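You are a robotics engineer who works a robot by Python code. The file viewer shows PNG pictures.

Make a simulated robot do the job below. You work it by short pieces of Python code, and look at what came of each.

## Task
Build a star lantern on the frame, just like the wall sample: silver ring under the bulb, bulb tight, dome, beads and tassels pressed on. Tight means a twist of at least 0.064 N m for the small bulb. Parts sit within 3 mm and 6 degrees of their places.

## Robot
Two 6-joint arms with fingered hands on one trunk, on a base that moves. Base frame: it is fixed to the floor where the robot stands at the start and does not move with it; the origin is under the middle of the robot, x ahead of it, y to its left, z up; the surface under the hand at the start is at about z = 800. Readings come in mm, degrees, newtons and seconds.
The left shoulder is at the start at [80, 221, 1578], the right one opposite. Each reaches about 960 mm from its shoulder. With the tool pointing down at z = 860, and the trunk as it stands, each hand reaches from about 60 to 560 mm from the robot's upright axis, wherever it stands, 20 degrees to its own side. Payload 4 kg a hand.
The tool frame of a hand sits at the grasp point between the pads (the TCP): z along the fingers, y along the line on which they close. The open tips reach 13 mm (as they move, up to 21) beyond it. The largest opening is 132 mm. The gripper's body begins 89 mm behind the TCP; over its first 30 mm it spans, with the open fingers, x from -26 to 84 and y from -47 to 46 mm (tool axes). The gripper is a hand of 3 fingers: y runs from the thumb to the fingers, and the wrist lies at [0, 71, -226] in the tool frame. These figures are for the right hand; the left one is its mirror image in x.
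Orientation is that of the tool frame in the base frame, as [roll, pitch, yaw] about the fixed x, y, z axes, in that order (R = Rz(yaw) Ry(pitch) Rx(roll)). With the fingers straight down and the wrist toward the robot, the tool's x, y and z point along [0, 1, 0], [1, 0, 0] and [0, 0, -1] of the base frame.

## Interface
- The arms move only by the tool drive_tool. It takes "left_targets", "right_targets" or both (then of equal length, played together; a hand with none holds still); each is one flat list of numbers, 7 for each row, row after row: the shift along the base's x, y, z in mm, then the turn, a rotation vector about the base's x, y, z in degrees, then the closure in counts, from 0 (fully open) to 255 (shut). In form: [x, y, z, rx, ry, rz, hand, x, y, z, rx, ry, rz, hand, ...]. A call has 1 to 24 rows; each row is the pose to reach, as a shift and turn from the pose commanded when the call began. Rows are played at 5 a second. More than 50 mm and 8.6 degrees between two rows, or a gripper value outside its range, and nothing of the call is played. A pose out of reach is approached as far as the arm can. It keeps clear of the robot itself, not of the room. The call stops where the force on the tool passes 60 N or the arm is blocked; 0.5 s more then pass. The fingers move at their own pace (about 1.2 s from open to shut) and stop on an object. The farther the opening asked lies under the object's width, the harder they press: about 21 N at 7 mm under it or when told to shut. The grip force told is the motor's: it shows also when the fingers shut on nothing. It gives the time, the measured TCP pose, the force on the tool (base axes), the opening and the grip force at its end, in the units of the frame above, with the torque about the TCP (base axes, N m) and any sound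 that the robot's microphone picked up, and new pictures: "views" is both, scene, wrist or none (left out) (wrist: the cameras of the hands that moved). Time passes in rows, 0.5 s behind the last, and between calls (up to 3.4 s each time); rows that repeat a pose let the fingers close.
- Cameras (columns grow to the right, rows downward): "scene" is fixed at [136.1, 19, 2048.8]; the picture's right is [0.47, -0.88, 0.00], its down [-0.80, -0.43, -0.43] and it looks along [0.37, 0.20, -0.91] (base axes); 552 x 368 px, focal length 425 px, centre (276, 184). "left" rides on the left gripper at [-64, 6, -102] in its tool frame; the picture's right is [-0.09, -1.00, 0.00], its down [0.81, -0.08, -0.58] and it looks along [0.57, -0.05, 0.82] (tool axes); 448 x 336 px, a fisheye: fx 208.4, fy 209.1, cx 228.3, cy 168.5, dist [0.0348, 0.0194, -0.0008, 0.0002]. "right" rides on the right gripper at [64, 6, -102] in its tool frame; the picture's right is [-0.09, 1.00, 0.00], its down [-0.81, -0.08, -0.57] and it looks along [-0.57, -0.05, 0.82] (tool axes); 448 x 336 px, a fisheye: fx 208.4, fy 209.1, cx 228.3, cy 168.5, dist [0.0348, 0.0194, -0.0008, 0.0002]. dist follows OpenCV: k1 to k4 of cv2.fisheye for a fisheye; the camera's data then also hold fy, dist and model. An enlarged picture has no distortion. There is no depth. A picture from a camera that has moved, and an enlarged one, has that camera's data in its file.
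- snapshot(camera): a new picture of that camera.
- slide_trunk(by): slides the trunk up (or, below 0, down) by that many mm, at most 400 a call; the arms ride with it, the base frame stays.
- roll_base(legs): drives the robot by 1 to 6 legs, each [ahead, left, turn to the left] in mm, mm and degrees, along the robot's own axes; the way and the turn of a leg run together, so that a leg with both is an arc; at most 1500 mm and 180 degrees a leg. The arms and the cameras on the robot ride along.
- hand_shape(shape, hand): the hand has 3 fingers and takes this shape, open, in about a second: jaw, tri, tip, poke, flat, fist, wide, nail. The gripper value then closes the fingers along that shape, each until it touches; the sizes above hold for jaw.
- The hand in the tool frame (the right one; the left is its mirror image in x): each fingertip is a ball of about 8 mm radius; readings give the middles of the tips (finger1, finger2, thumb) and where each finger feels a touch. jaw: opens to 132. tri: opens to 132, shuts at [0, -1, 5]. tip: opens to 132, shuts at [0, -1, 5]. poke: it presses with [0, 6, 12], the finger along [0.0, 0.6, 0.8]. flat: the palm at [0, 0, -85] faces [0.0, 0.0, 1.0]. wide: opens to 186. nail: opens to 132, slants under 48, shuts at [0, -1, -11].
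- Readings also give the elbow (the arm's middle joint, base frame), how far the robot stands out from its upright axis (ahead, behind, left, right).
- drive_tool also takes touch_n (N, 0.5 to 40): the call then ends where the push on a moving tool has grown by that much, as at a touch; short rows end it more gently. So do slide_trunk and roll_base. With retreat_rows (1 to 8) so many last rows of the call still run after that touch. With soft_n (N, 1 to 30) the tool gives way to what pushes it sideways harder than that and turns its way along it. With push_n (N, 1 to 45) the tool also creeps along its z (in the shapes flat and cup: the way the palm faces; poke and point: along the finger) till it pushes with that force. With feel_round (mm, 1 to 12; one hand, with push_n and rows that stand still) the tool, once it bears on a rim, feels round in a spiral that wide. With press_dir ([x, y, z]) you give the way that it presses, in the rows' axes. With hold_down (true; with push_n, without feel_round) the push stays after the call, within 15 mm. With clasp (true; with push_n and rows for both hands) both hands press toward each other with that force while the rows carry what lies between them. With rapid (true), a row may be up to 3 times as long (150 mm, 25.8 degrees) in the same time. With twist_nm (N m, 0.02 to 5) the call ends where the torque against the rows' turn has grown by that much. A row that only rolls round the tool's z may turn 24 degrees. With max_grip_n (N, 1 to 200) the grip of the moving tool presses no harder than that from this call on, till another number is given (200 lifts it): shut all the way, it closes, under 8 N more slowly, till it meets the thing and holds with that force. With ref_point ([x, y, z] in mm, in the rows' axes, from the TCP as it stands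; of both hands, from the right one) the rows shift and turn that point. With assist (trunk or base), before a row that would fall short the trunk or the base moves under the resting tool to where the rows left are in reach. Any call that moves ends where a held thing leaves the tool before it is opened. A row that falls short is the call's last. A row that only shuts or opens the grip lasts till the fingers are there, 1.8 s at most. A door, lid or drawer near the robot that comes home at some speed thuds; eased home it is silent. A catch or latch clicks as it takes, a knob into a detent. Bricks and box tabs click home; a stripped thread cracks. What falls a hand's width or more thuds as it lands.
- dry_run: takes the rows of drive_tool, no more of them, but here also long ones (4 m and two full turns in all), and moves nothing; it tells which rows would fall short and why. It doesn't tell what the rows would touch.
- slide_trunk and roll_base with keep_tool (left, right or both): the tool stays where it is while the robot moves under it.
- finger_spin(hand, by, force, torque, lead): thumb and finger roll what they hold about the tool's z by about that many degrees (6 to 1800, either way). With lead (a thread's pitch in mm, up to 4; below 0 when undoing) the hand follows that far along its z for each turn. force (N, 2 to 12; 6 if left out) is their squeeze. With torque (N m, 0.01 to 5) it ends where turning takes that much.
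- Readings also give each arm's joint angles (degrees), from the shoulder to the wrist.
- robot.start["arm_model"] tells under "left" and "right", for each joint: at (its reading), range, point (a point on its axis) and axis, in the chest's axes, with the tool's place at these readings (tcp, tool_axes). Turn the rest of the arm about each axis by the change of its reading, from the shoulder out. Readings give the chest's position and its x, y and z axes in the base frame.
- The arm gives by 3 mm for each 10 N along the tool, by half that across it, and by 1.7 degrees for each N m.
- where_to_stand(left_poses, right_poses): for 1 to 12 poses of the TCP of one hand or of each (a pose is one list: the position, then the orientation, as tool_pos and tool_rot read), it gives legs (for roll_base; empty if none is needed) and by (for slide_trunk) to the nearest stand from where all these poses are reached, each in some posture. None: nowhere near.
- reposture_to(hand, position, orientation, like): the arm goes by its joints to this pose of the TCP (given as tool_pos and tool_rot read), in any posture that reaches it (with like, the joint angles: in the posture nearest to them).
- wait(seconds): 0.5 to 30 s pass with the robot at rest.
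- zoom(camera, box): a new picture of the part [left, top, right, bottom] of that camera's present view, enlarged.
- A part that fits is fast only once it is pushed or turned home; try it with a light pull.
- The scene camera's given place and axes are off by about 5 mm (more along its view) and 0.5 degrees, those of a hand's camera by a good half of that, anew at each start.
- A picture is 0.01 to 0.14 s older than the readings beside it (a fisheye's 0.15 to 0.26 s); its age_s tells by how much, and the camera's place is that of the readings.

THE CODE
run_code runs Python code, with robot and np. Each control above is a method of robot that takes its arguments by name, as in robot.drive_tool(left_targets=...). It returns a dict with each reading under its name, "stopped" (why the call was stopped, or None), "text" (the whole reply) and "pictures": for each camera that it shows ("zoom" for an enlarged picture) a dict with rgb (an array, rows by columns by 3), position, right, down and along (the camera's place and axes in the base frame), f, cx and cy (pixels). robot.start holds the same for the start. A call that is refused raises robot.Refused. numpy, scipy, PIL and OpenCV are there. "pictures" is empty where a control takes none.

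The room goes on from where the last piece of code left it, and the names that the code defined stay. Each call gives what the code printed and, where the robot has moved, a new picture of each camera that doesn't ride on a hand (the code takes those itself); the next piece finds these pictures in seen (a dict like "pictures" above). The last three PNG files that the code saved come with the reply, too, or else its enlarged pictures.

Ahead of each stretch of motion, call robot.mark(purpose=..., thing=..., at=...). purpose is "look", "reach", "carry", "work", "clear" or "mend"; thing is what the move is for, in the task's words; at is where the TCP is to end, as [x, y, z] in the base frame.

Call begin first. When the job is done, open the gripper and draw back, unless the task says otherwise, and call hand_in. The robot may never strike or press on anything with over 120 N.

Request:
begin()

```text
The code runs in /workdir/runs/start0.
t: 0.0
left_tool_pos: [304.4, 721.1, 1044.1]
left_tool_rot: [-179.9, 0.1, 89.9]
left_wrist_force: [0.3, 0.0, -0.2]
left_ft_torque: [-0.05, -0.02, -0.01]
left_grip_width: 131.7
left_grasp_force: 0.1
left_shape: jaw
left_fingertips: [[-12.2, 73.6, 4.4], [11.4, 73.9, 5.0], [0.4, -75.0, 4.4]]
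left_joint angles: [59.7, 32.4, 0.0, 62.4, -36.9, -112.7, -68.8]
left_elbow: [197.5, 422.2, 1283.2]
right_tool_pos: [566.3, 42.8, 1003.6]
right_tool_rot: [-179.9, 0.2, 90.0]
right_wrist_force: [0.1, -0.4, 1.0]
right_ft_torque: [0.01, -0.01, 0.02]
right_grip_width: 132.0
right_grasp_force: 0.1
right_shape: jaw
right_fingertips: [[12.3, 73.3, 4.9], [-12.6, 74.6, 5.2], [0.3, -75.0, 3.9]]
right_joint angles: [-25.3, 42.7, 0.0, 37.0, 17.7, -115.7, 27.8]
right_elbow: [335.8, -101.7, 1329.4]
trunk travel left (down, up): [-830.0, 10.0]
robot x, y, heading: [-0.9, -2.9, 0.2]
stands out: [702.0, 290.0, 773.0, 313.0]
chest position: [3.8, 2.5, 1577.4]
chest axes: [[1.0, 0.0, -0.0027], [0.0, 1.0, -0.0021], [0.0027, 0.0021, 1.0]]
at 0 s; pictures: scene
```

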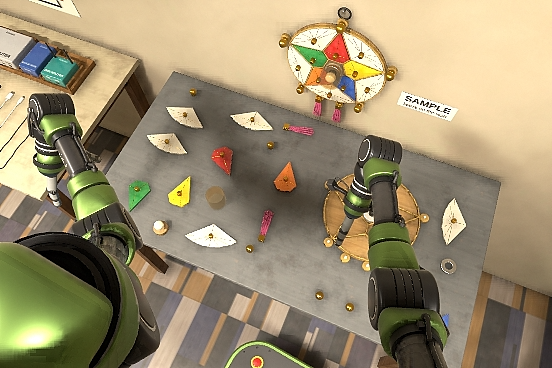

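```python
import numpy as np, json
from PIL import Image
print(robot.start.keys())
print(robot.start['arm_model'])
p=robot.start['pictures']['scene']
print({k:v for k,v in p.items() if k!='rgb'})
def save(pic,name,sc=1):
    im=Image.fromarray(pic['rgb'].astype(np.uint8))
    if sc!=1: im=im.resize((int(im.width*sc),int(im.height*sc)),Image.LANCZOS)
    im.save(name)
z=robot.zoom(camera='scene',box=[270,0,420,130])
print(z.keys()); zs=z['pictures']['zoom']; print({k:(v if k!='rgb' else v.shape) for k,v in zs.items()})
save(zs,'a.png')
z=robot.zoom(camera='scene',box=[110,70,330,270]); zt=z['pictures']['zoom'];save(zt,'b.png')
z=robot.zoom(camera='scene',box=[300,150,500,340]); zf=z['pictures']['zoom'];save(zf,'c.png')
```

```text
dict_keys(['stopped', 'text', 't', 'left_tool_pos', 'left_tool_rot', 'left_wrist_force', 'left_ft_torque', 'left_grip_width', 'left_grasp_force', 'left_shape', 'left_fingertips', 'left_joint angles', 'left_elbow', 'right_tool_pos', 'right_tool_rot', 'right_wrist_force', 'right_ft_torque', 'right_grip_width', 'right_grasp_force', 'right_shape', 'right_fingertips', 'right_joint angles', 'right_elbow', 'trunk travel left (down, up)', 'robot x, y, heading', 'stands out', 'chest position', 'chest axes', 'pictures', 'arm_model'])
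{'left': {'at': [59.66, 32.41, 0.0, 62.4, -36.9, -112.74, -68.82], 'range': [[-107.0, 107.0], [-66.0, 124.0], [0.0, 0.0], [2.0, 147.0], [-164.0, 164.0], [-115.0, 115.0], [-172.0, 172.0]], 'point': [[75.5, 217.3, 104.4], [75.8, 217.5, 0.8], [106.5, 269.8, -94.0], [194.3, 419.2, -294.7], [251.1, 516.2, -323.0], [368.1, 716.1, -302.8], [323.4, 716.3, -356.6]], 'axis': [[-0.0027, -0.0021, 1.0], [0.863, -0.5052, 0.0012], [0.0, 0.0, 0.0], [0.863, -0.5052, 0.0012], [-0.5032, -0.8598, -0.0869], [0.7171, -0.3593, -0.5971], [0.6392, -0.0022, 0.769]], 'slides': [False, False, False, False, False, False, False], 'tcp': [298.4, 716.8, -528.8], 'tool_axes': [[-0.0003, 1.0, 0.003], [1.0, 0.0003, 0.0046], [0.0046, 0.003, -1.0]]}, 'right': {'at': [-25.26, 42.75, 0.0, 36.99, 17.73, -115.73, 27.76], 'range': [[-107.0, 107.0], [-66.0, 124.0], [0.0, 0.0], [2.0, 147.0], [-164.0, 164.0], [-115.0, 115.0], [-172.0, 172.0]], 'point': [[75.5, -224.3, 103.5], [75.8, -224.1, -0.1], [145.1, -191.4, -82.5], [331.9, -103.1, -248.8], [423.3, -59.9, -305.3], [630.4, 37.8, -346.0], [585.6, 38.0, -399.8]], 'axis': [[0.0027, 0.0021, -1.0], [0.4267, -0.9044, -0.0008], [0.0, 0.0, 0.0], [0.4267, -0.9044, -0.0008], [0.8904, 0.4202, -0.1749], [0.3581, -0.884, -0.3006], [-0.6396, 0.0023, -0.7687]], 'slides': [False, False, False, False, False, False, False], 'tcp': [560.6, 38.5, -571.9], 'tool_axes': [[-0.0001, 1.0, 0.003], [1.0, 0.0001, 0.0042], [0.0042, 0.003, -1.0]]}}
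{'position': array([ 136.1,   19. , 2048.8]), 'right': array([ 0.4745, -0.8803,  0.    ]), 'down': array([-0.7966, -0.4294, -0.4254]), 'along': array([ 0.3745,  0.2019, -0.905 ]), 'f': 425.4, 'cx': 276.0, 'cy': 184.0, 'age_s': 0.061}
dict_keys(['stopped', 'text', '2.83 times; it has an f, cx and cy of its own', 'pictures'])
{'position': array([ 136.1,   19. , 2048.8]), 'right': array([ 0.4745, -0.8803,  0.    ]), 'down': array([-0.7966, -0.4294, -0.4254]), 'along': array([ 0.3745,  0.2019, -0.905 ]), 'f': 1204.1, 'cx': 80.7, 'cy': 520.9, 'age_s': 0.061, 'rgb': (368, 552, 3)}
at 0 s; pictures: a.png, b.png, c.png
```

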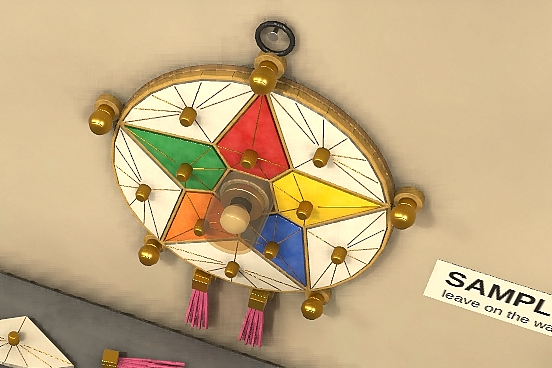

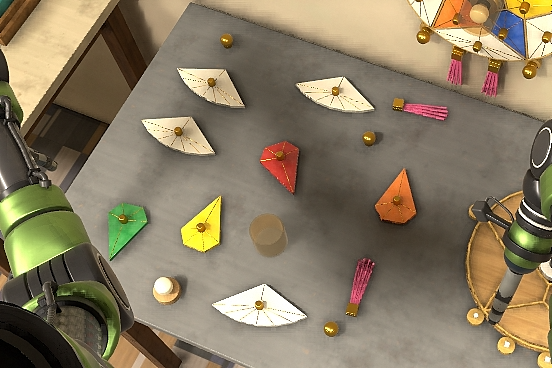

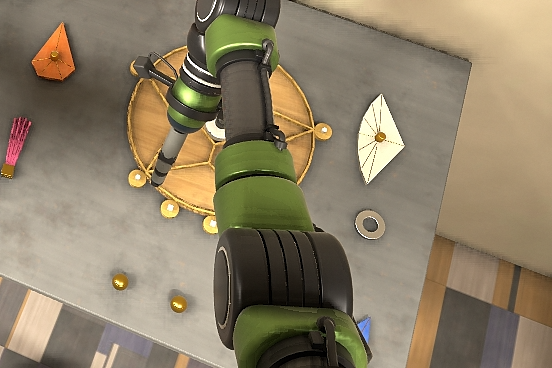

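```python
r=robot.snapshot(camera='right'); pr0=r['pictures']['right']; save(pr0,'a.png',2)
print({k:(v if k!='rgb' else v.shape) for k,v in pr0.items()})
r=robot.snapshot(camera='left'); pl0=r['pictures']['left']; save(pl0,'b.png',2)
print({k:(v if k!='rgb' else v.shape) for k,v in pl0.items()})
z=robot.zoom(camera='scene',box=[285,40,377,102]); zs=z['pictures']['zoom'];save(zs,'c.png',2)
```

```text
{'position': array([ 572.4,  107.3, 1104.8]), 'right': array([ 0.9956, -0.0934, -0.002 ]), 'down': array([-0.0751, -0.8131,  0.5772]), 'along': array([-0.0556, -0.5746, -0.8166]), 'f': 208.4, 'cx': 228.3, 'cy': 168.5, 'fy': 209.1, 'dist': array([ 0.0348,  0.0194, -0.0008,  0.0002]), 'model': 'fisheye', 'age_s': 0.249, 'rgb': (336, 448, 3)}
{'position': array([ 309.4,  656.1, 1146.3]), 'right': array([-9.958e-01, -9.210e-02,  9.000e-04]), 'down': array([-0.0748,  0.8152,  0.5743]), 'along': array([-0.0536,  0.5718, -0.8186]), 'f': 208.4, 'cx': 228.3, 'cy': 168.5, 'fy': 209.1, 'dist': array([ 0.0348,  0.0194, -0.0008,  0.0002]), 'model': 'fisheye', 'age_s': 0.205, 'rgb': (336, 448, 3)}
at 0 s; pictures: a.png, b.png, c.png
```

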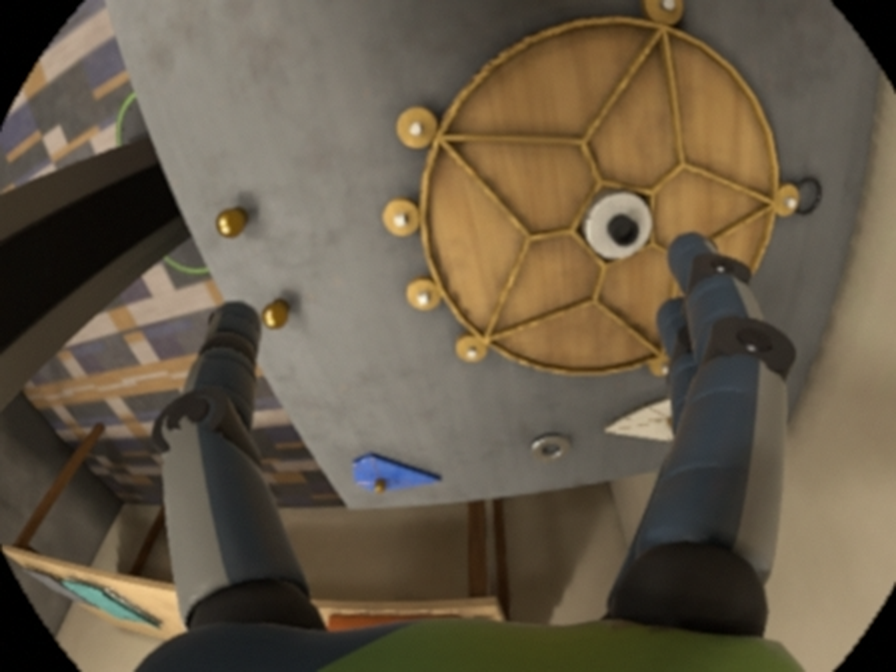

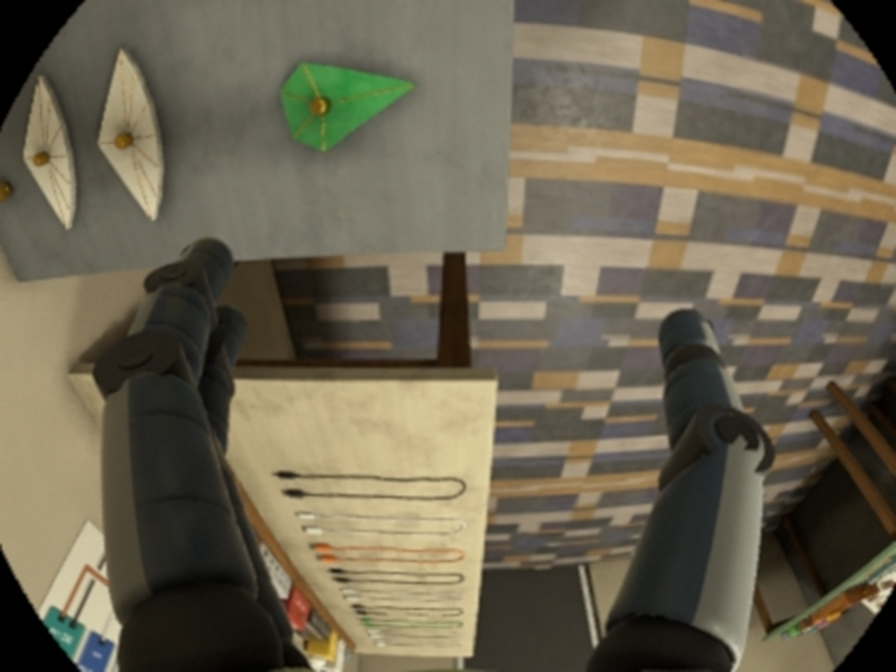

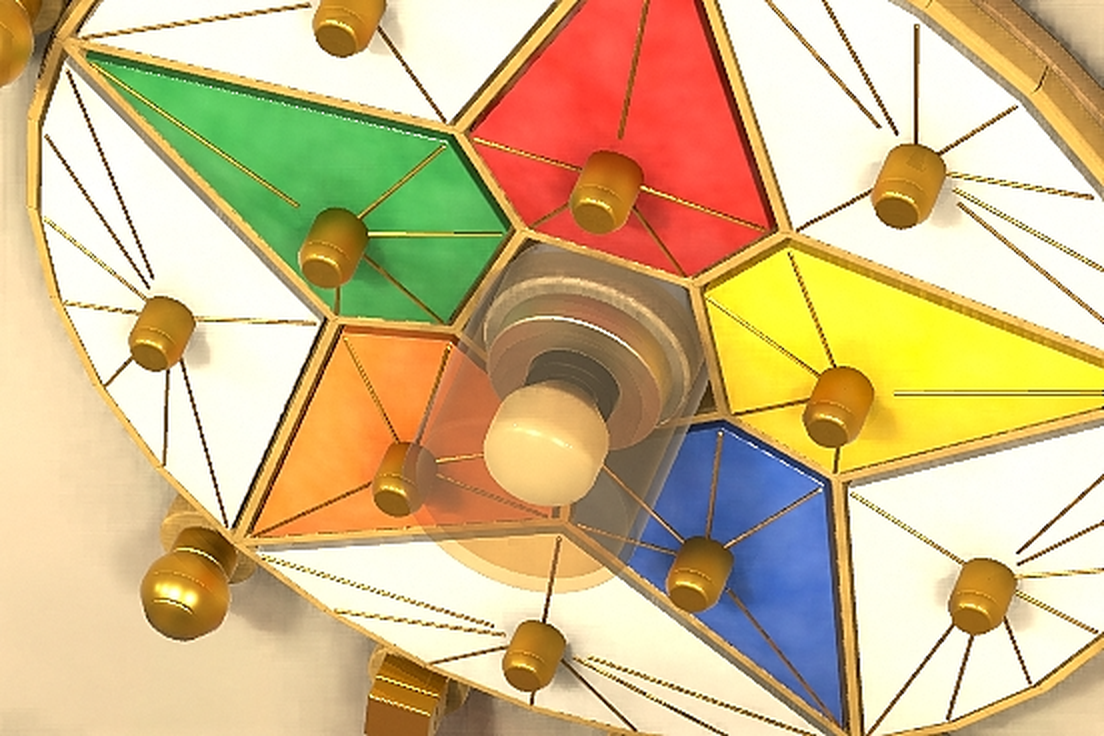

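```python
import cv2
from scipy.spatial.transform import Rotation as Rot
def proj(pic,P):
    P=np.asarray(P,float); d=P-np.asarray(pic['position'])
    x=d@np.asarray(pic['right']); y=d@np.asarray(pic['down']); z=d@np.asarray(pic['along'])
    if pic.get('model')=='fisheye':
        r=np.hypot(x,y); th=np.arctan2(r,z); k=pic['dist']
        td=th*(1+k[0]*th**2+k[1]*th**4+k[2]*th**6+k[3]*th**8)
        s=td/np.maximum(r,1e-9)
        return np.stack([pic['cx']+pic['f']*x*s, pic['cy']+pic['fy']*y*s],-1)
    return np.stack([pic['cx']+pic['f']*x/z, pic['cy']+pic.get('fy',pic['f'])*y/z],-1)
def ray(pic,u,v):
    x=(u-pic['cx'])/pic['f']; y=(v-pic['cy'])/pic.get('fy',pic['f'])
    if pic.get('model')=='fisheye':
        td=np.hypot(x,y); th=td; k=pic['dist']
        for _ in range(30): th=td/(1+k[0]*th**2+k[1]*th**4+k[2]*th**6+k[3]*th**8)
        s=np.sin(th)/max(td,1e-9); d=np.array([x*s,y*s,np.cos(th)])
    else: d=np.array([x,y,1.])
    d=d[0]*np.asarray(pic['right'])+d[1]*np.asarray(pic['down'])+d[2]*np.asarray(pic['along'])
    return np.asarray(pic['position'],float), d/np.linalg.norm(d)
def onz(pic,u,v,z):
    o,d=ray(pic,u,v); return o+d*(z-o[2])/d[2]
def tri(obs):
    A=np.zeros((3,3)); b=np.zeros(3); rs=[]
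    for pic,u,v in obs:
        o,d=ray(pic,u,v); M=np.eye(3)-np.outer(d,d); A+=M; b+=M@o; rs.append((o,M))
    P=np.linalg.solve(A,b); return P,[round(float(np.linalg.norm(M@(P-o))),2) for o,M in rs]
def ortho(pic,c,half,z,res=0.25,grid=10,name=None,half_y=None):
    # picture: up = +x, left = +y
    hx=half; hy=half_y or half
    nx=int(2*hx/res); ny=int(2*hy/res)
    X=c[0]+hx-(np.arange(nx)+0.5)*res; Y=c[1]+hy-(np.arange(ny)+0.5)*res
    P=np.stack(np.broadcast_arrays(X[:,None],Y[None,:],z),-1)
    uv=proj(pic,P).astype(np.float32)
    im=cv2.remap(pic['rgb'].astype(np.uint8),uv[...,0]-OFF,uv[...,1]-OFF,cv2.INTER_CUBIC)
    im=np.ascontiguousarray(im)
    if grid:
        ov=im.copy()
        for x in np.arange(np.ceil((c[0]-hx)/grid)*grid,c[0]+hx,grid):
            r=int((c[0]+hx-x)/res); cv2.line(ov,(0,r),(ny,r),(0,255,255),1)
        for y in np.arange(np.ceil((c[1]-hy)/grid)*grid,c[1]+hy,grid):
            q=int((c[1]+hy-y)/res); cv2.line(ov,(q,0),(q,nx),(0,255,255),1)
        im=cv2.addWeighted(ov,0.25,im,0.75,0)
        for x in np.arange(np.ceil((c[0]-hx)/grid)*grid,c[0]+hx,grid):
            r=int((c[0]+hx-x)/res); cv2.putText(im,str(int(x)),(2,r-2),0,0.38,(255,255,255),1)
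        for y in np.arange(np.ceil((c[1]-hy)/grid)*grid,c[1]+hy,grid):
            q=int((c[1]+hy-y)/res); cv2.putText(im,str(int(y)),(q+2,12),0,0.38,(255,255,255),1)
    if name: Image.fromarray(im).save(name)
    return im
OFF=0.5
S0=robot.start['pictures']['scene']
def zoomat(cam,u,v,w,base=(552,368)):
    h=w*base[1]/base[0]
    l=min(max(u-w/2,0),base[0]-w); t=min(max(v-h/2,0),base[1]-h)
    return robot.zoom(camera=cam,box=[int(round(l)),int(round(t)),int(round(l+w)),int(round(t+h))])['pictures']['zoom']
def zscene(P,w=92):
    u,v=proj(S0,P); return zoomat('scene',u,v,w)
ortho(S0,(560,130),300,800,res=1,grid=50,name='a.png',half_y=620)
ortho(pr0,(600,20),220,815,res=0.5,grid=20,name='b.png')
```

```text
at 0 s; pictures: a.png, b.png
```

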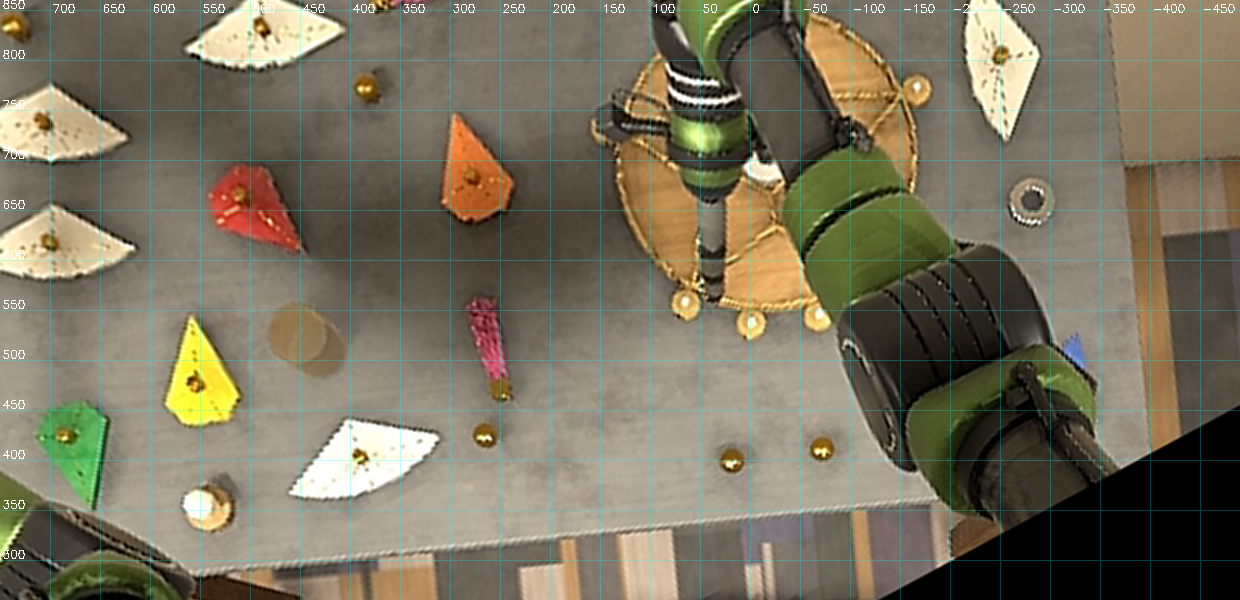

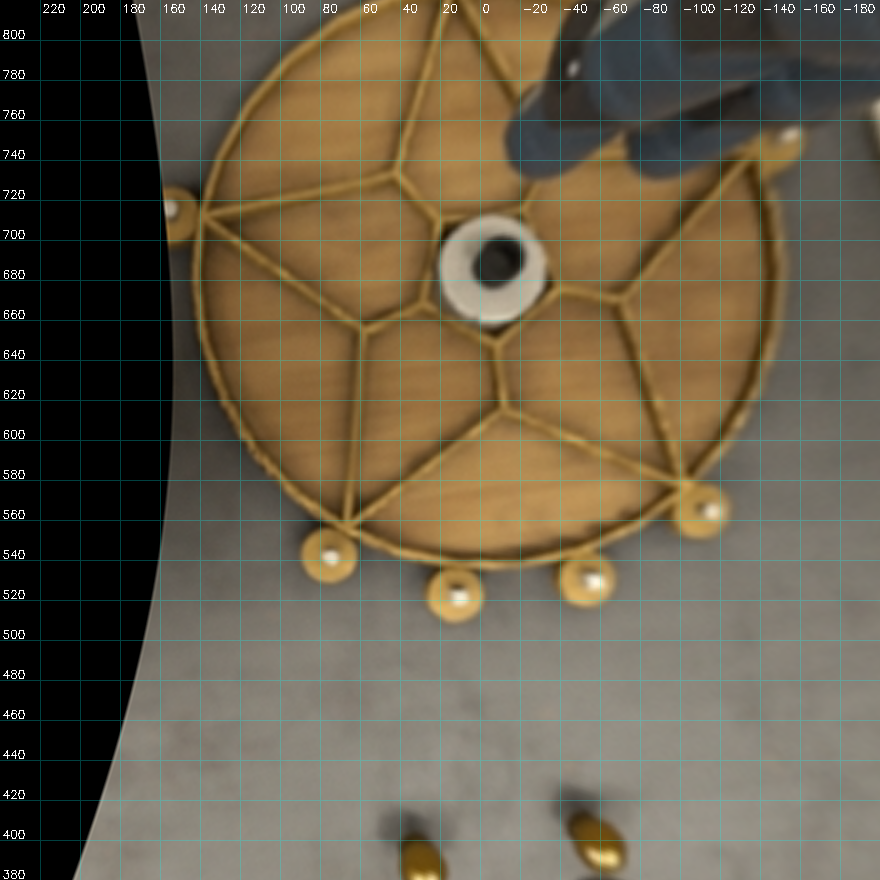

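```python
approx=dict(bulb=(352,545),dome=(520,445),green=(420,685),yellow=(475,555),red=(660,505),orange=(685,278),
 f1=(402,392),f2=(618,700),f3=(740,705),f4=(830,490),f5=(803,-250),ring=(660,-280),tas1=(510,260),tas2=(870,360),
 b1=(425,265),b2=(400,20),b3=(412,-70),b4=(773,385),b5=(835,735))
ZS={}
for k,v in approx.items():
    ZS[k]=zscene((v[0],v[1],810))
def sheet(ims,cols,name,sc=1):
    h=max(i.shape[0] for i in ims); w=max(i.shape[1] for i in ims)
    rows=(len(ims)+cols-1)//cols
    o=np.zeros((rows*h,cols*w,3),np.uint8)
    for n,i in enumerate(ims): o[(n//cols)*h:(n//cols)*h+i.shape[0],(n%cols)*w:(n%cols)*w+i.shape[1]]=i
    im=Image.fromarray(o)
    if sc!=1: im=im.resize((int(im.width*sc),int(im.height*sc)),Image.LANCZOS)
    im.save(name)
sheet([ZS[k]['rgb'] for k in ['bulb','dome','tas1','tas2']],2,'a.png',1.3)
sheet([ZS[k]['rgb'] for k in ['ring','b2','b5','red']],2,'b.png',1.3)
z1=zoomat('scene',322,108,92); z2=zoomat('scene',365,75,92);z3=zoomat('scene',300,45,92);z4=zoomat('scene',345,25,92)
sheet([z['rgb'] for z in [z1,z2,z3,z4]],2,'c.png',1.3)
```

```text
at 0 s; pictures: a.png, b.png, c.png
```

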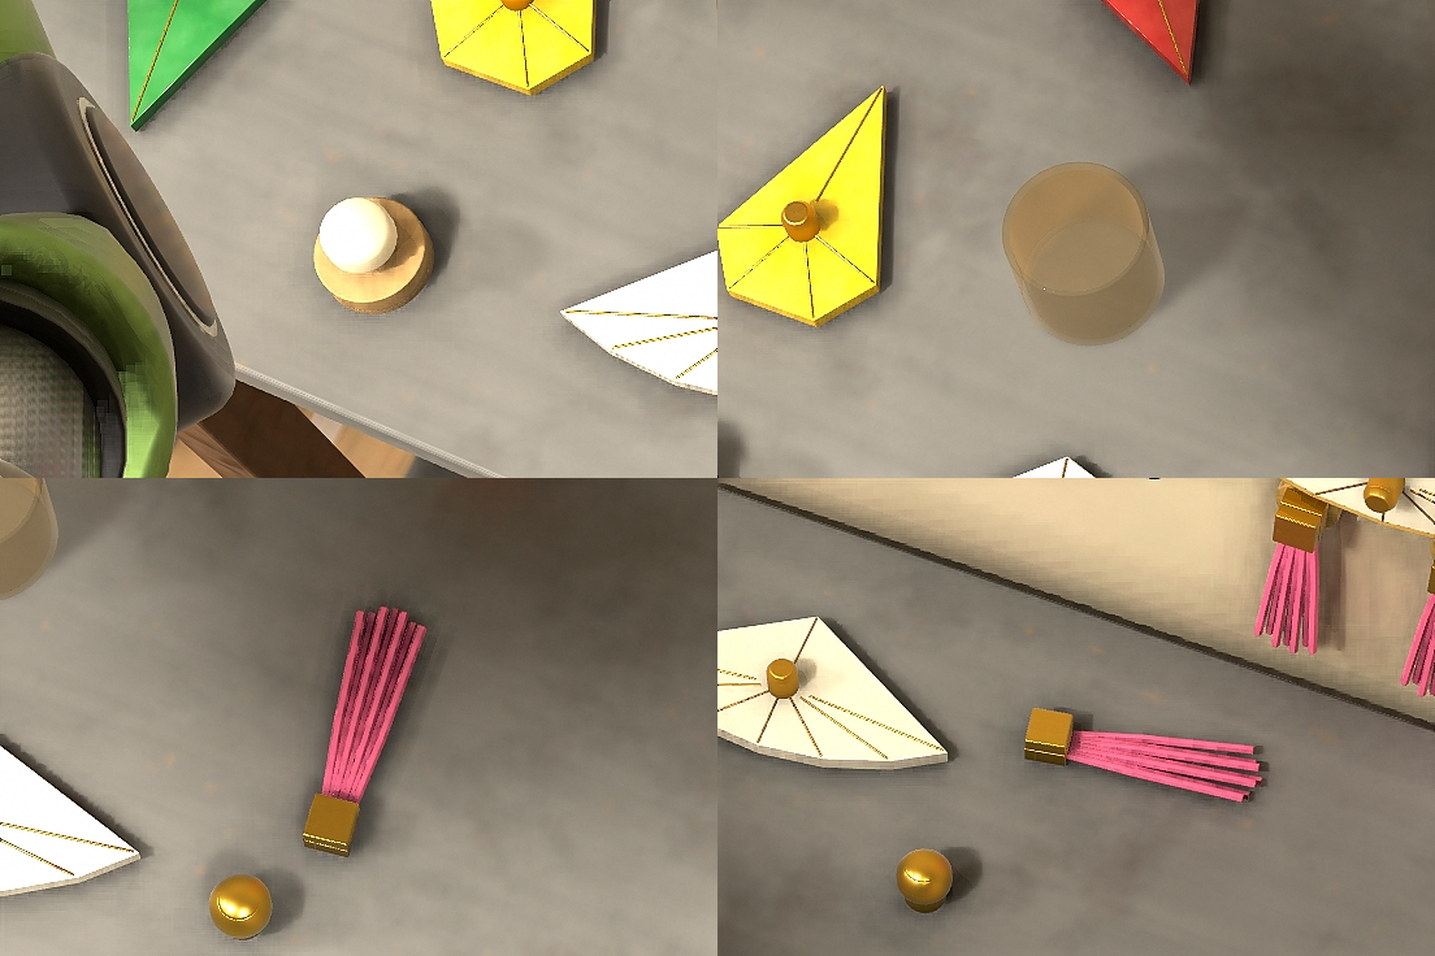

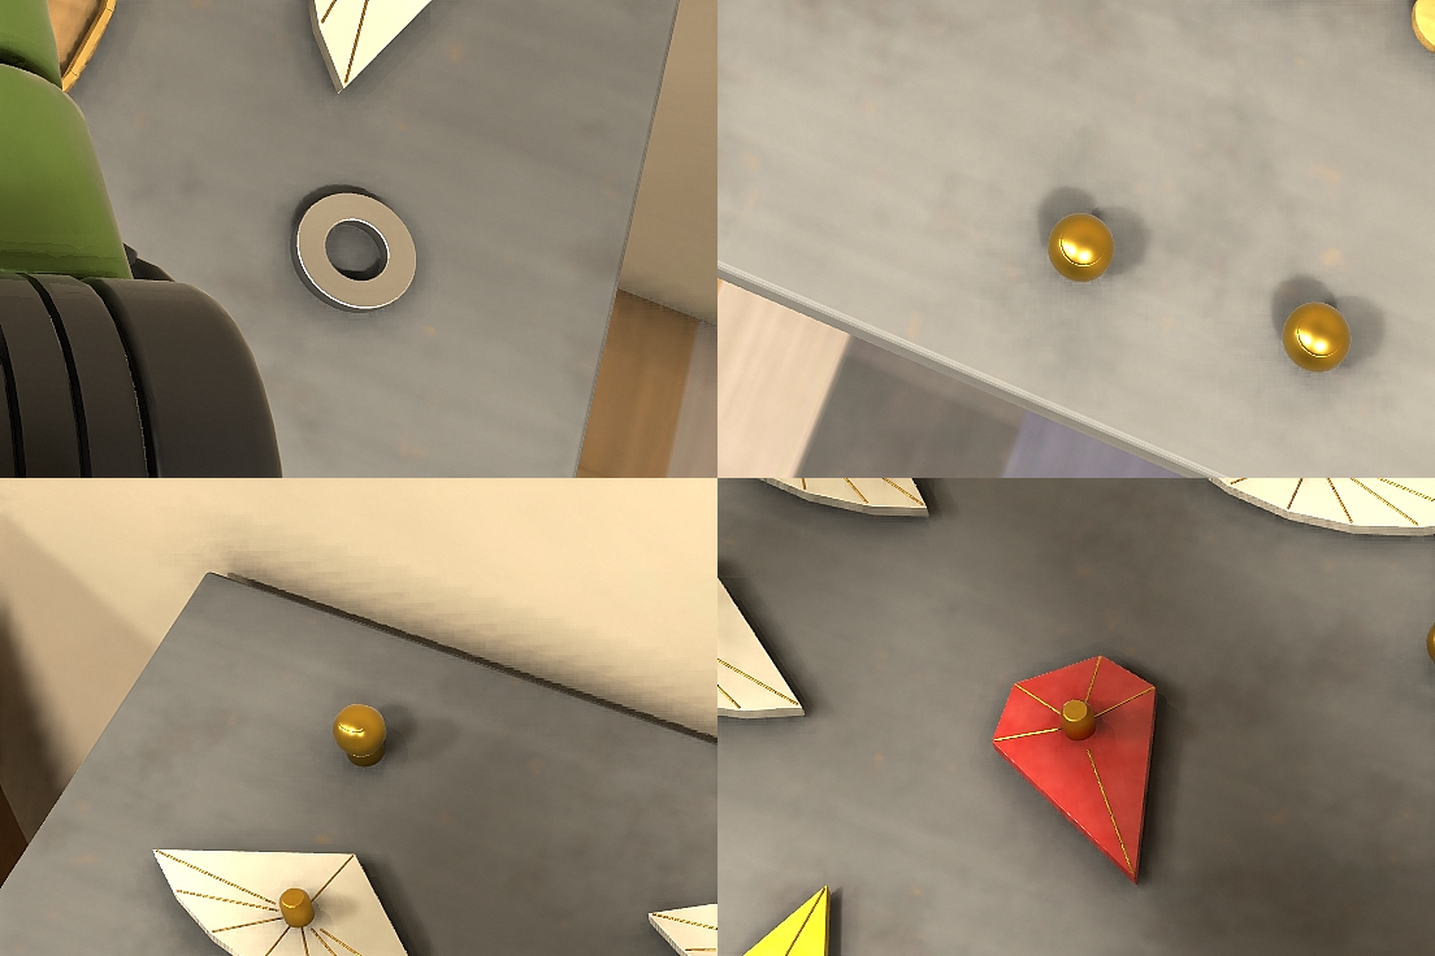

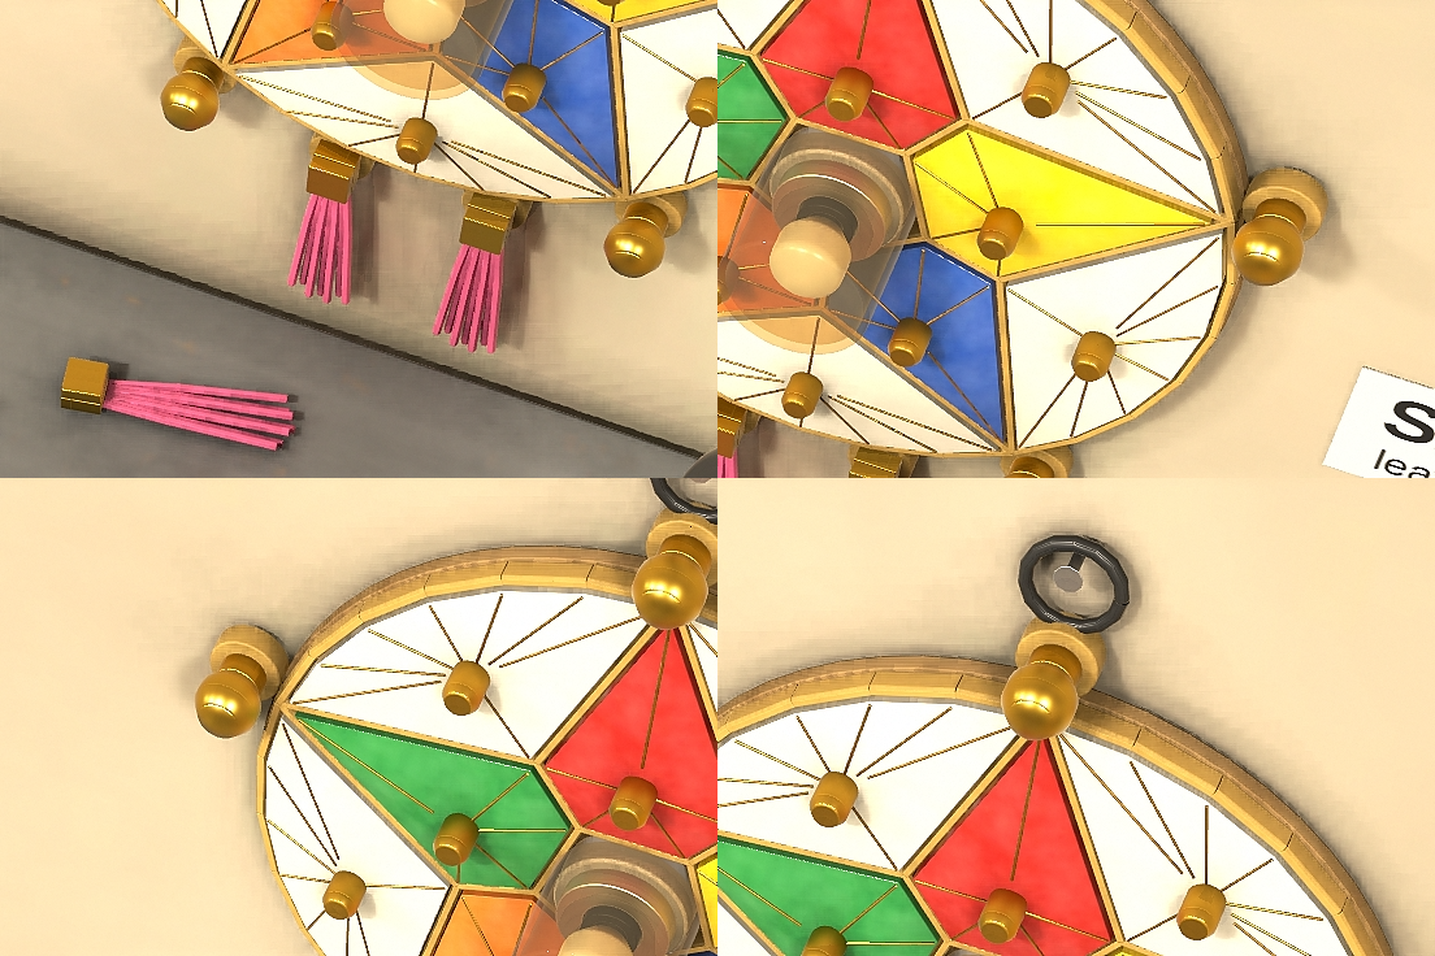

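```python
def zhand(cam,pic,P,w=75):
    u,v=proj(pic,P); return zoomat(cam,u,v,w,(448,336))
zc=zhand('right',pr0,(688,-7,820),75)
print({k:(v if k!='rgb' else v.shape) for k,v in zc.items()})
zp=zhand('right',pr0,(530,10,820),75)
zq=zhand('right',pr0,(410,-20,815),75)
zr=zhand('right',pr0,(660,-280,805),75)
zh=zhand('right',pr0,(860,10,815),75)
zb=zhand('right',pr0,(450,-310,805),75)
sheet([z['rgb'] for z in [zc,zp,zq,zr,zh,zb]],3,'a.png',1.2)
zF=zhand('right',pr0,(688,-7,820),230); save(zF,'b.png',2.5)
```

```text
{'position': array([ 572.4,  107.3, 1104.8]), 'right': array([ 0.9956, -0.0934, -0.002 ]), 'down': array([-0.0751, -0.8131,  0.5772]), 'along': array([-0.0556, -0.5746, -0.8166]), 'f': 985.0, 'cx': -225.4, 'cy': 509.6, 'age_s': 0.249, 'rgb': (448, 448, 3)}
at 0 s; pictures: a.png, b.png
```

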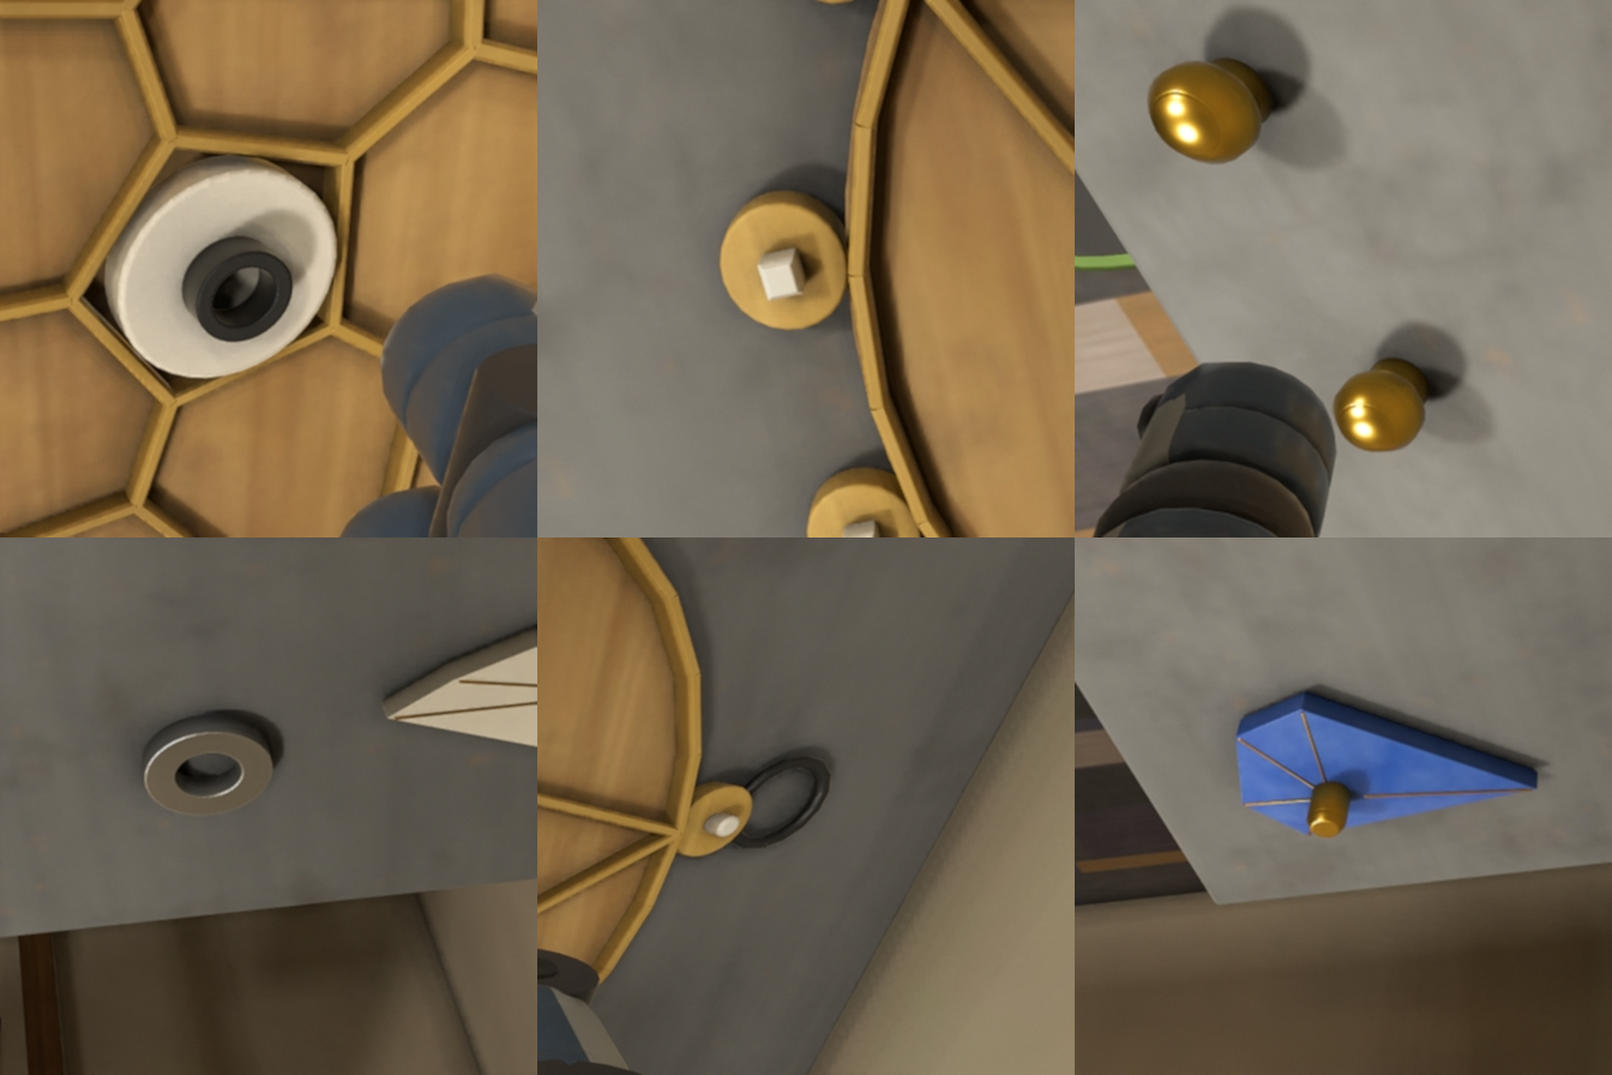

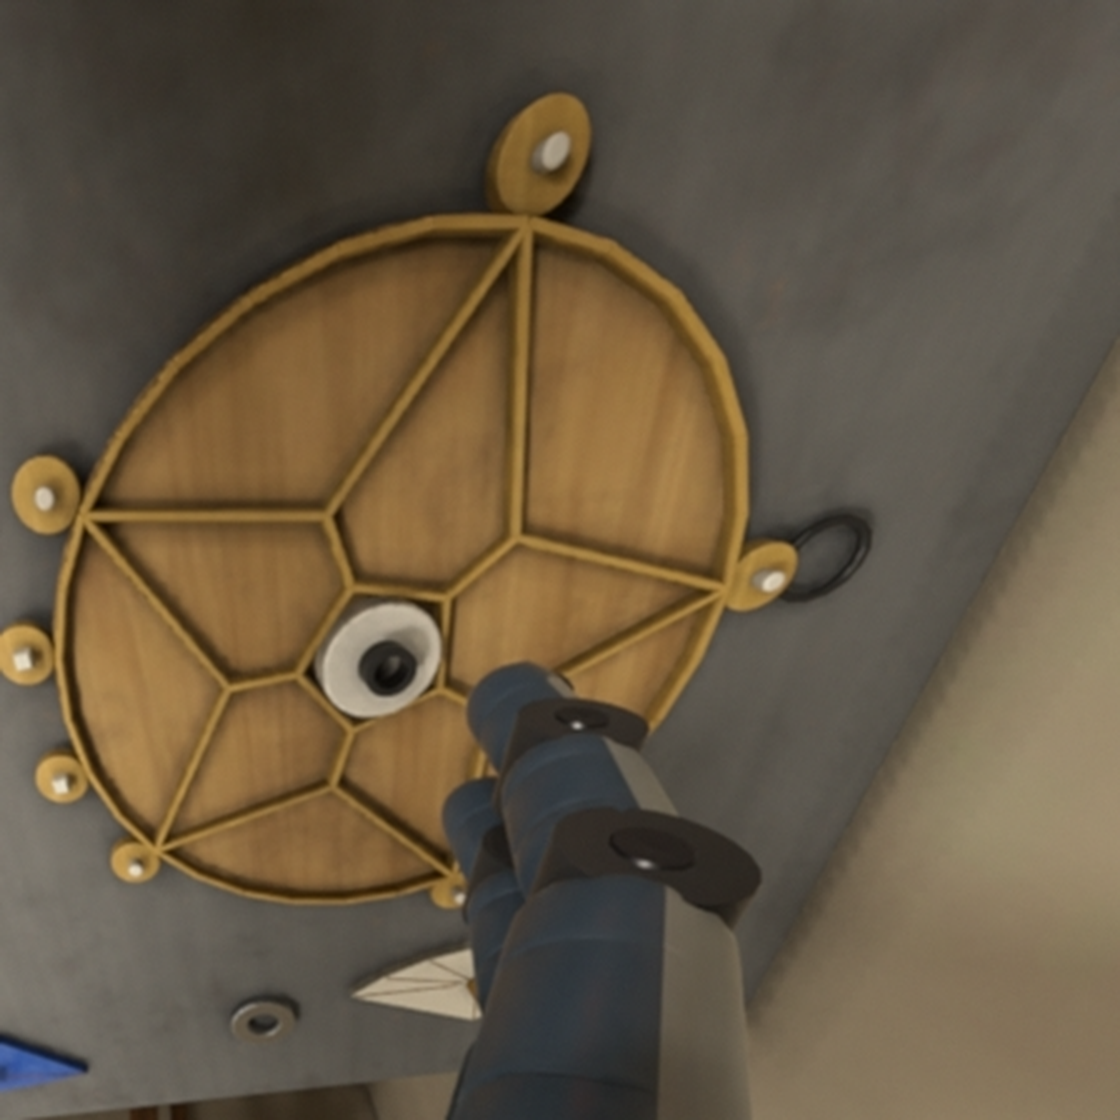

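```python
from scipy.optimize import least_squares
AM=robot.start['arm_model']
def fk(h,q,full=False):
    m=AM[h]; R=np.eye(3); t=np.zeros(3); pts=[]
    for i in range(7):
        a=np.array(m['axis'][i]); p=np.array(m['point'][i]); pts.append(R@p+t)
        if np.linalg.norm(a)<0.5: continue
        Ri=Rot.from_rotvec(a/np.linalg.norm(a)*np.radians(q[i]-m['at'][i])).as_matrix()
        t=R@(p-Ri@p)+t; R=R@Ri
    P=R@np.array(m['tcp'])+t; Rt=R@np.array(m['tool_axes']).T
    return (P,Rt,pts) if full else (P,Rt)
def RM(rpy): return Rot.from_euler('xyz',rpy,degrees=True).as_matrix()
def rpy(R): return Rot.from_matrix(R).as_euler('xyz',degrees=True)
def Rdown(yaw): return RM([180,0,yaw])
def Rz(a): return Rot.from_euler('z',a,degrees=True).as_matrix()
def ik_all(h,P,R,chest,head=0):
    # analytic-ish: returns list of solutions (elbow bent one way, both wrist flips)
    m=AM[h]; Rc=Rz(head); Pc=Rc.T@(np.array(P)-np.array(chest)); Rt=Rc.T@R
    T0=np.array(m['tool_axes']).T
    W0=np.array(m['point'][5]); wl=T0.T@(W0-np.array(m['tcp']))
    W=Pc+Rt@wl; S=np.array(m['point'][1]); E0=np.array(m['point'][3])
    a=np.linalg.norm(E0-S); b=np.linalg.norm(W0-E0); d=W-S; D=np.linalg.norm(d)
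    if D>a+b-1: return []
    def geo(d):
        D=np.linalg.norm(d); az=np.degrees(np.arctan2(d[1],d[0])); el=np.degrees(np.arctan2(np.hypot(d[0],d[1]),-d[2]))
        al=np.degrees(np.arccos(np.clip((a*a+D*D-b*b)/(2*a*D),-1,1))); be=180-np.degrees(np.arccos(np.clip((a*a+b*b-D*D)/(2*a*b),-1,1)))
        return np.array([az,el-al,be])
    g=geo(d)-geo(W0-S); q=np.array(m['at'],float)
    q[0]+=g[0]*np.sign(m['axis'][0][2]); q[1]+=g[1]; q[3]+=g[2]
    _,R1=fk(h,q); Ra=R1@T0.T
    M=Ra.T@Rt@T0.T
    a5,a6,a7=[np.array(m['axis'][i])/np.linalg.norm(m['axis'][i]) for i in (4,5,6)]
    v=M@a7; c=a5@v
    # R6(t) a7 . a5 = c
    A=a5@(a7-(a7@a6)*a6); B=a5@np.cross(a6,a7); C=c-(a5@a6)*(a7@a6)
    r=np.hypot(A,B); sols=[]
    for s in (1,-1):
        t6=np.arctan2(B,A)+s*np.arccos(np.clip(C/r,-1,1))
        R6=Rot.from_rotvec(a6*t6).as_matrix(); u=R6@a7
        up=u-(u@a5)*a5; vp=v-(v@a5)*a5
        t5=np.arctan2(a5@np.cross(up,vp),up@vp)
        R5=Rot.from_rotvec(a5*t5).as_matrix()
        t7=Rot.from_matrix(R6.T@R5.T@M).as_rotvec()@a7
        qq=q.copy(); qq[4]+=np.degrees(t5); qq[5]+=np.degrees(t6); qq[6]+=np.degrees(t7)
        qq[4:]=(qq[4:]+180)%360-180; sols.append(qq)
    return sols
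def margin(h,q):
    r=np.array(AM[h]['range']); idx=[0,1,3,4,5,6]
    return min(min(q[i]-r[i,0],r[i,1]-q[i]) for i in idx)
def ik(h,P,R,chest,head=0):
    s=[q for q in ik_all(h,P,R,chest,head) if q[5]<0]
    return s[0] if s else None
ch=np.array(robot.start['chest position'])
print(ik('right',robot.start['right_tool_pos'],RM(robot.start['right_tool_rot']),ch))
print(ik('left',robot.start['left_tool_pos'],RM(robot.start['left_tool_rot']),ch))
def yawrange(h,P,chest,head=0,mg=3):
    ok=[]
    for y in range(-270,90,5):
        q=ik(h,P,Rdown(y),chest,head)
        ok.append(q is not None and margin(h,q)>mg)
    ys=np.arange(-270,90,5); out=[];st=None
    for y,o in zip(ys,ok):
        if o and st is None: st=y
        if not o and st is not None: out.append((int(st),int(y-5))); st=None
    if st is not None: out.append((int(st),85))
    return out
for chest in [(0,0,1350),(80,0,1350),(100,100,1400),(100,100,1300)]:
    print(chest)
    for h,n,P in [('left','b5',(835,735,820)),('left','f3',(740,705,820)),('left','f4',(830,490,820)),('left','tas2',(870,390,820)),('left','bulb',(352,545,850)),('left','far',(850,15,830)),('left','yel',(690,-80,830)),('left','near',(525,15,830)),('right','f5',(803,-250,820)),('right','far',(850,15,830)),('right','b2',(400,20,820)),('right','blue',(450,-310,820))]:
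        print('  ',h,n,yawrange(h,P,chest))
```

```text
[ -25.40483416   44.63231518    0.           33.05616956   17.43143107
 -114.16442279   27.42639263]
[  59.48719821   33.28804497    0.           60.09542209  -36.81582787
 -111.96061319  -68.12909627]
(0, 0, 1350)
   left b5 []
   left f3 []
   left f4 []
   left tas2 []
   left bulb [(-130, -50), (-30, 45)]
   left far []
   left yel [(-180, -125), (-105, -50)]
   left near [(-215, -125), (-105, -15)]
   right f5 []
   right far []
   right b2 [(-145, -65), (-40, 40)]
   right blue [(-195, -115), (-90, -10)]
(80, 0, 1350)
   left b5 []
   left f3 []
   left f4 []
   left tas2 []
   left bulb [(-115, -45), (-20, 55)]
   left far [(-125, -115), (-95, -90)]
   left yel [(-245, -130), (-110, 5)]
   left near [(-210, -130), (-105, -30)]
   right f5 [(-180, -105), (-80, -5)]
   right far []
   right b2 [(-135, -55), (-35, 45)]
   right blue [(-195, -115), (-95, -20)]
(100, 100, 1400)
   left b5 []
   left f3 [(-85, -65), (-45, -25)]
   left f4 [(-115, -85), (-65, -35)]
   left tas2 []
   left bulb [(-130, -50), (-30, 55)]
   left far []
   left yel [(-195, -135), (-120, -60)]
   left near [(-235, -140), (-120, -25)]
   right f5 [(-175, -110), (-90, -25)]
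   right far [(-110, -85), (-70, -45)]
   right b2 [(-155, -65), (-50, 40)]
   right blue [(-225, -135), (-115, -25)]
(100, 100, 1300)
   left b5 []
   left f3 [(-130, -65), (-45, 20)]
   left f4 [(-155, -85), (-65, 5)]
   left tas2 [(-150, -95), (-75, -20)]
   left bulb [(-105, -50), (-25, 30)]
   left far [(-140, -125), (-105, -90)]
   left yel [(-235, -140), (-115, -20)]
   left near [(-215, -145), (-120, -45)]
   right f5 [(-215, -115), (-90, 10)]
   right far [(-155, -90), (-65, -5)]
   right b2 [(-135, -70), (-45, 20)]
   right blue [(-200, -135), (-110, -45)]
at 0 s; pictures: none, as the robot has not moved
```

```python
za=zscene((545,20,815)); zb2=zscene((760,-150,815)); zc2=zscene((720,140,815))
zbase=zoomat('scene',270,340,160)
sheet([z['rgb'] for z in [za,zb2,zc2,zbase]],2,'a.png',1.3)
ortho(zp,(525,10),35,826,res=0.1,grid=10,name='b.png')
ortho(S0,(620,200),400,800,res=1.25,grid=50,name='c.png',half_y=700)
```

```text
at 0 s; pictures: a.png, b.png, c.png
```

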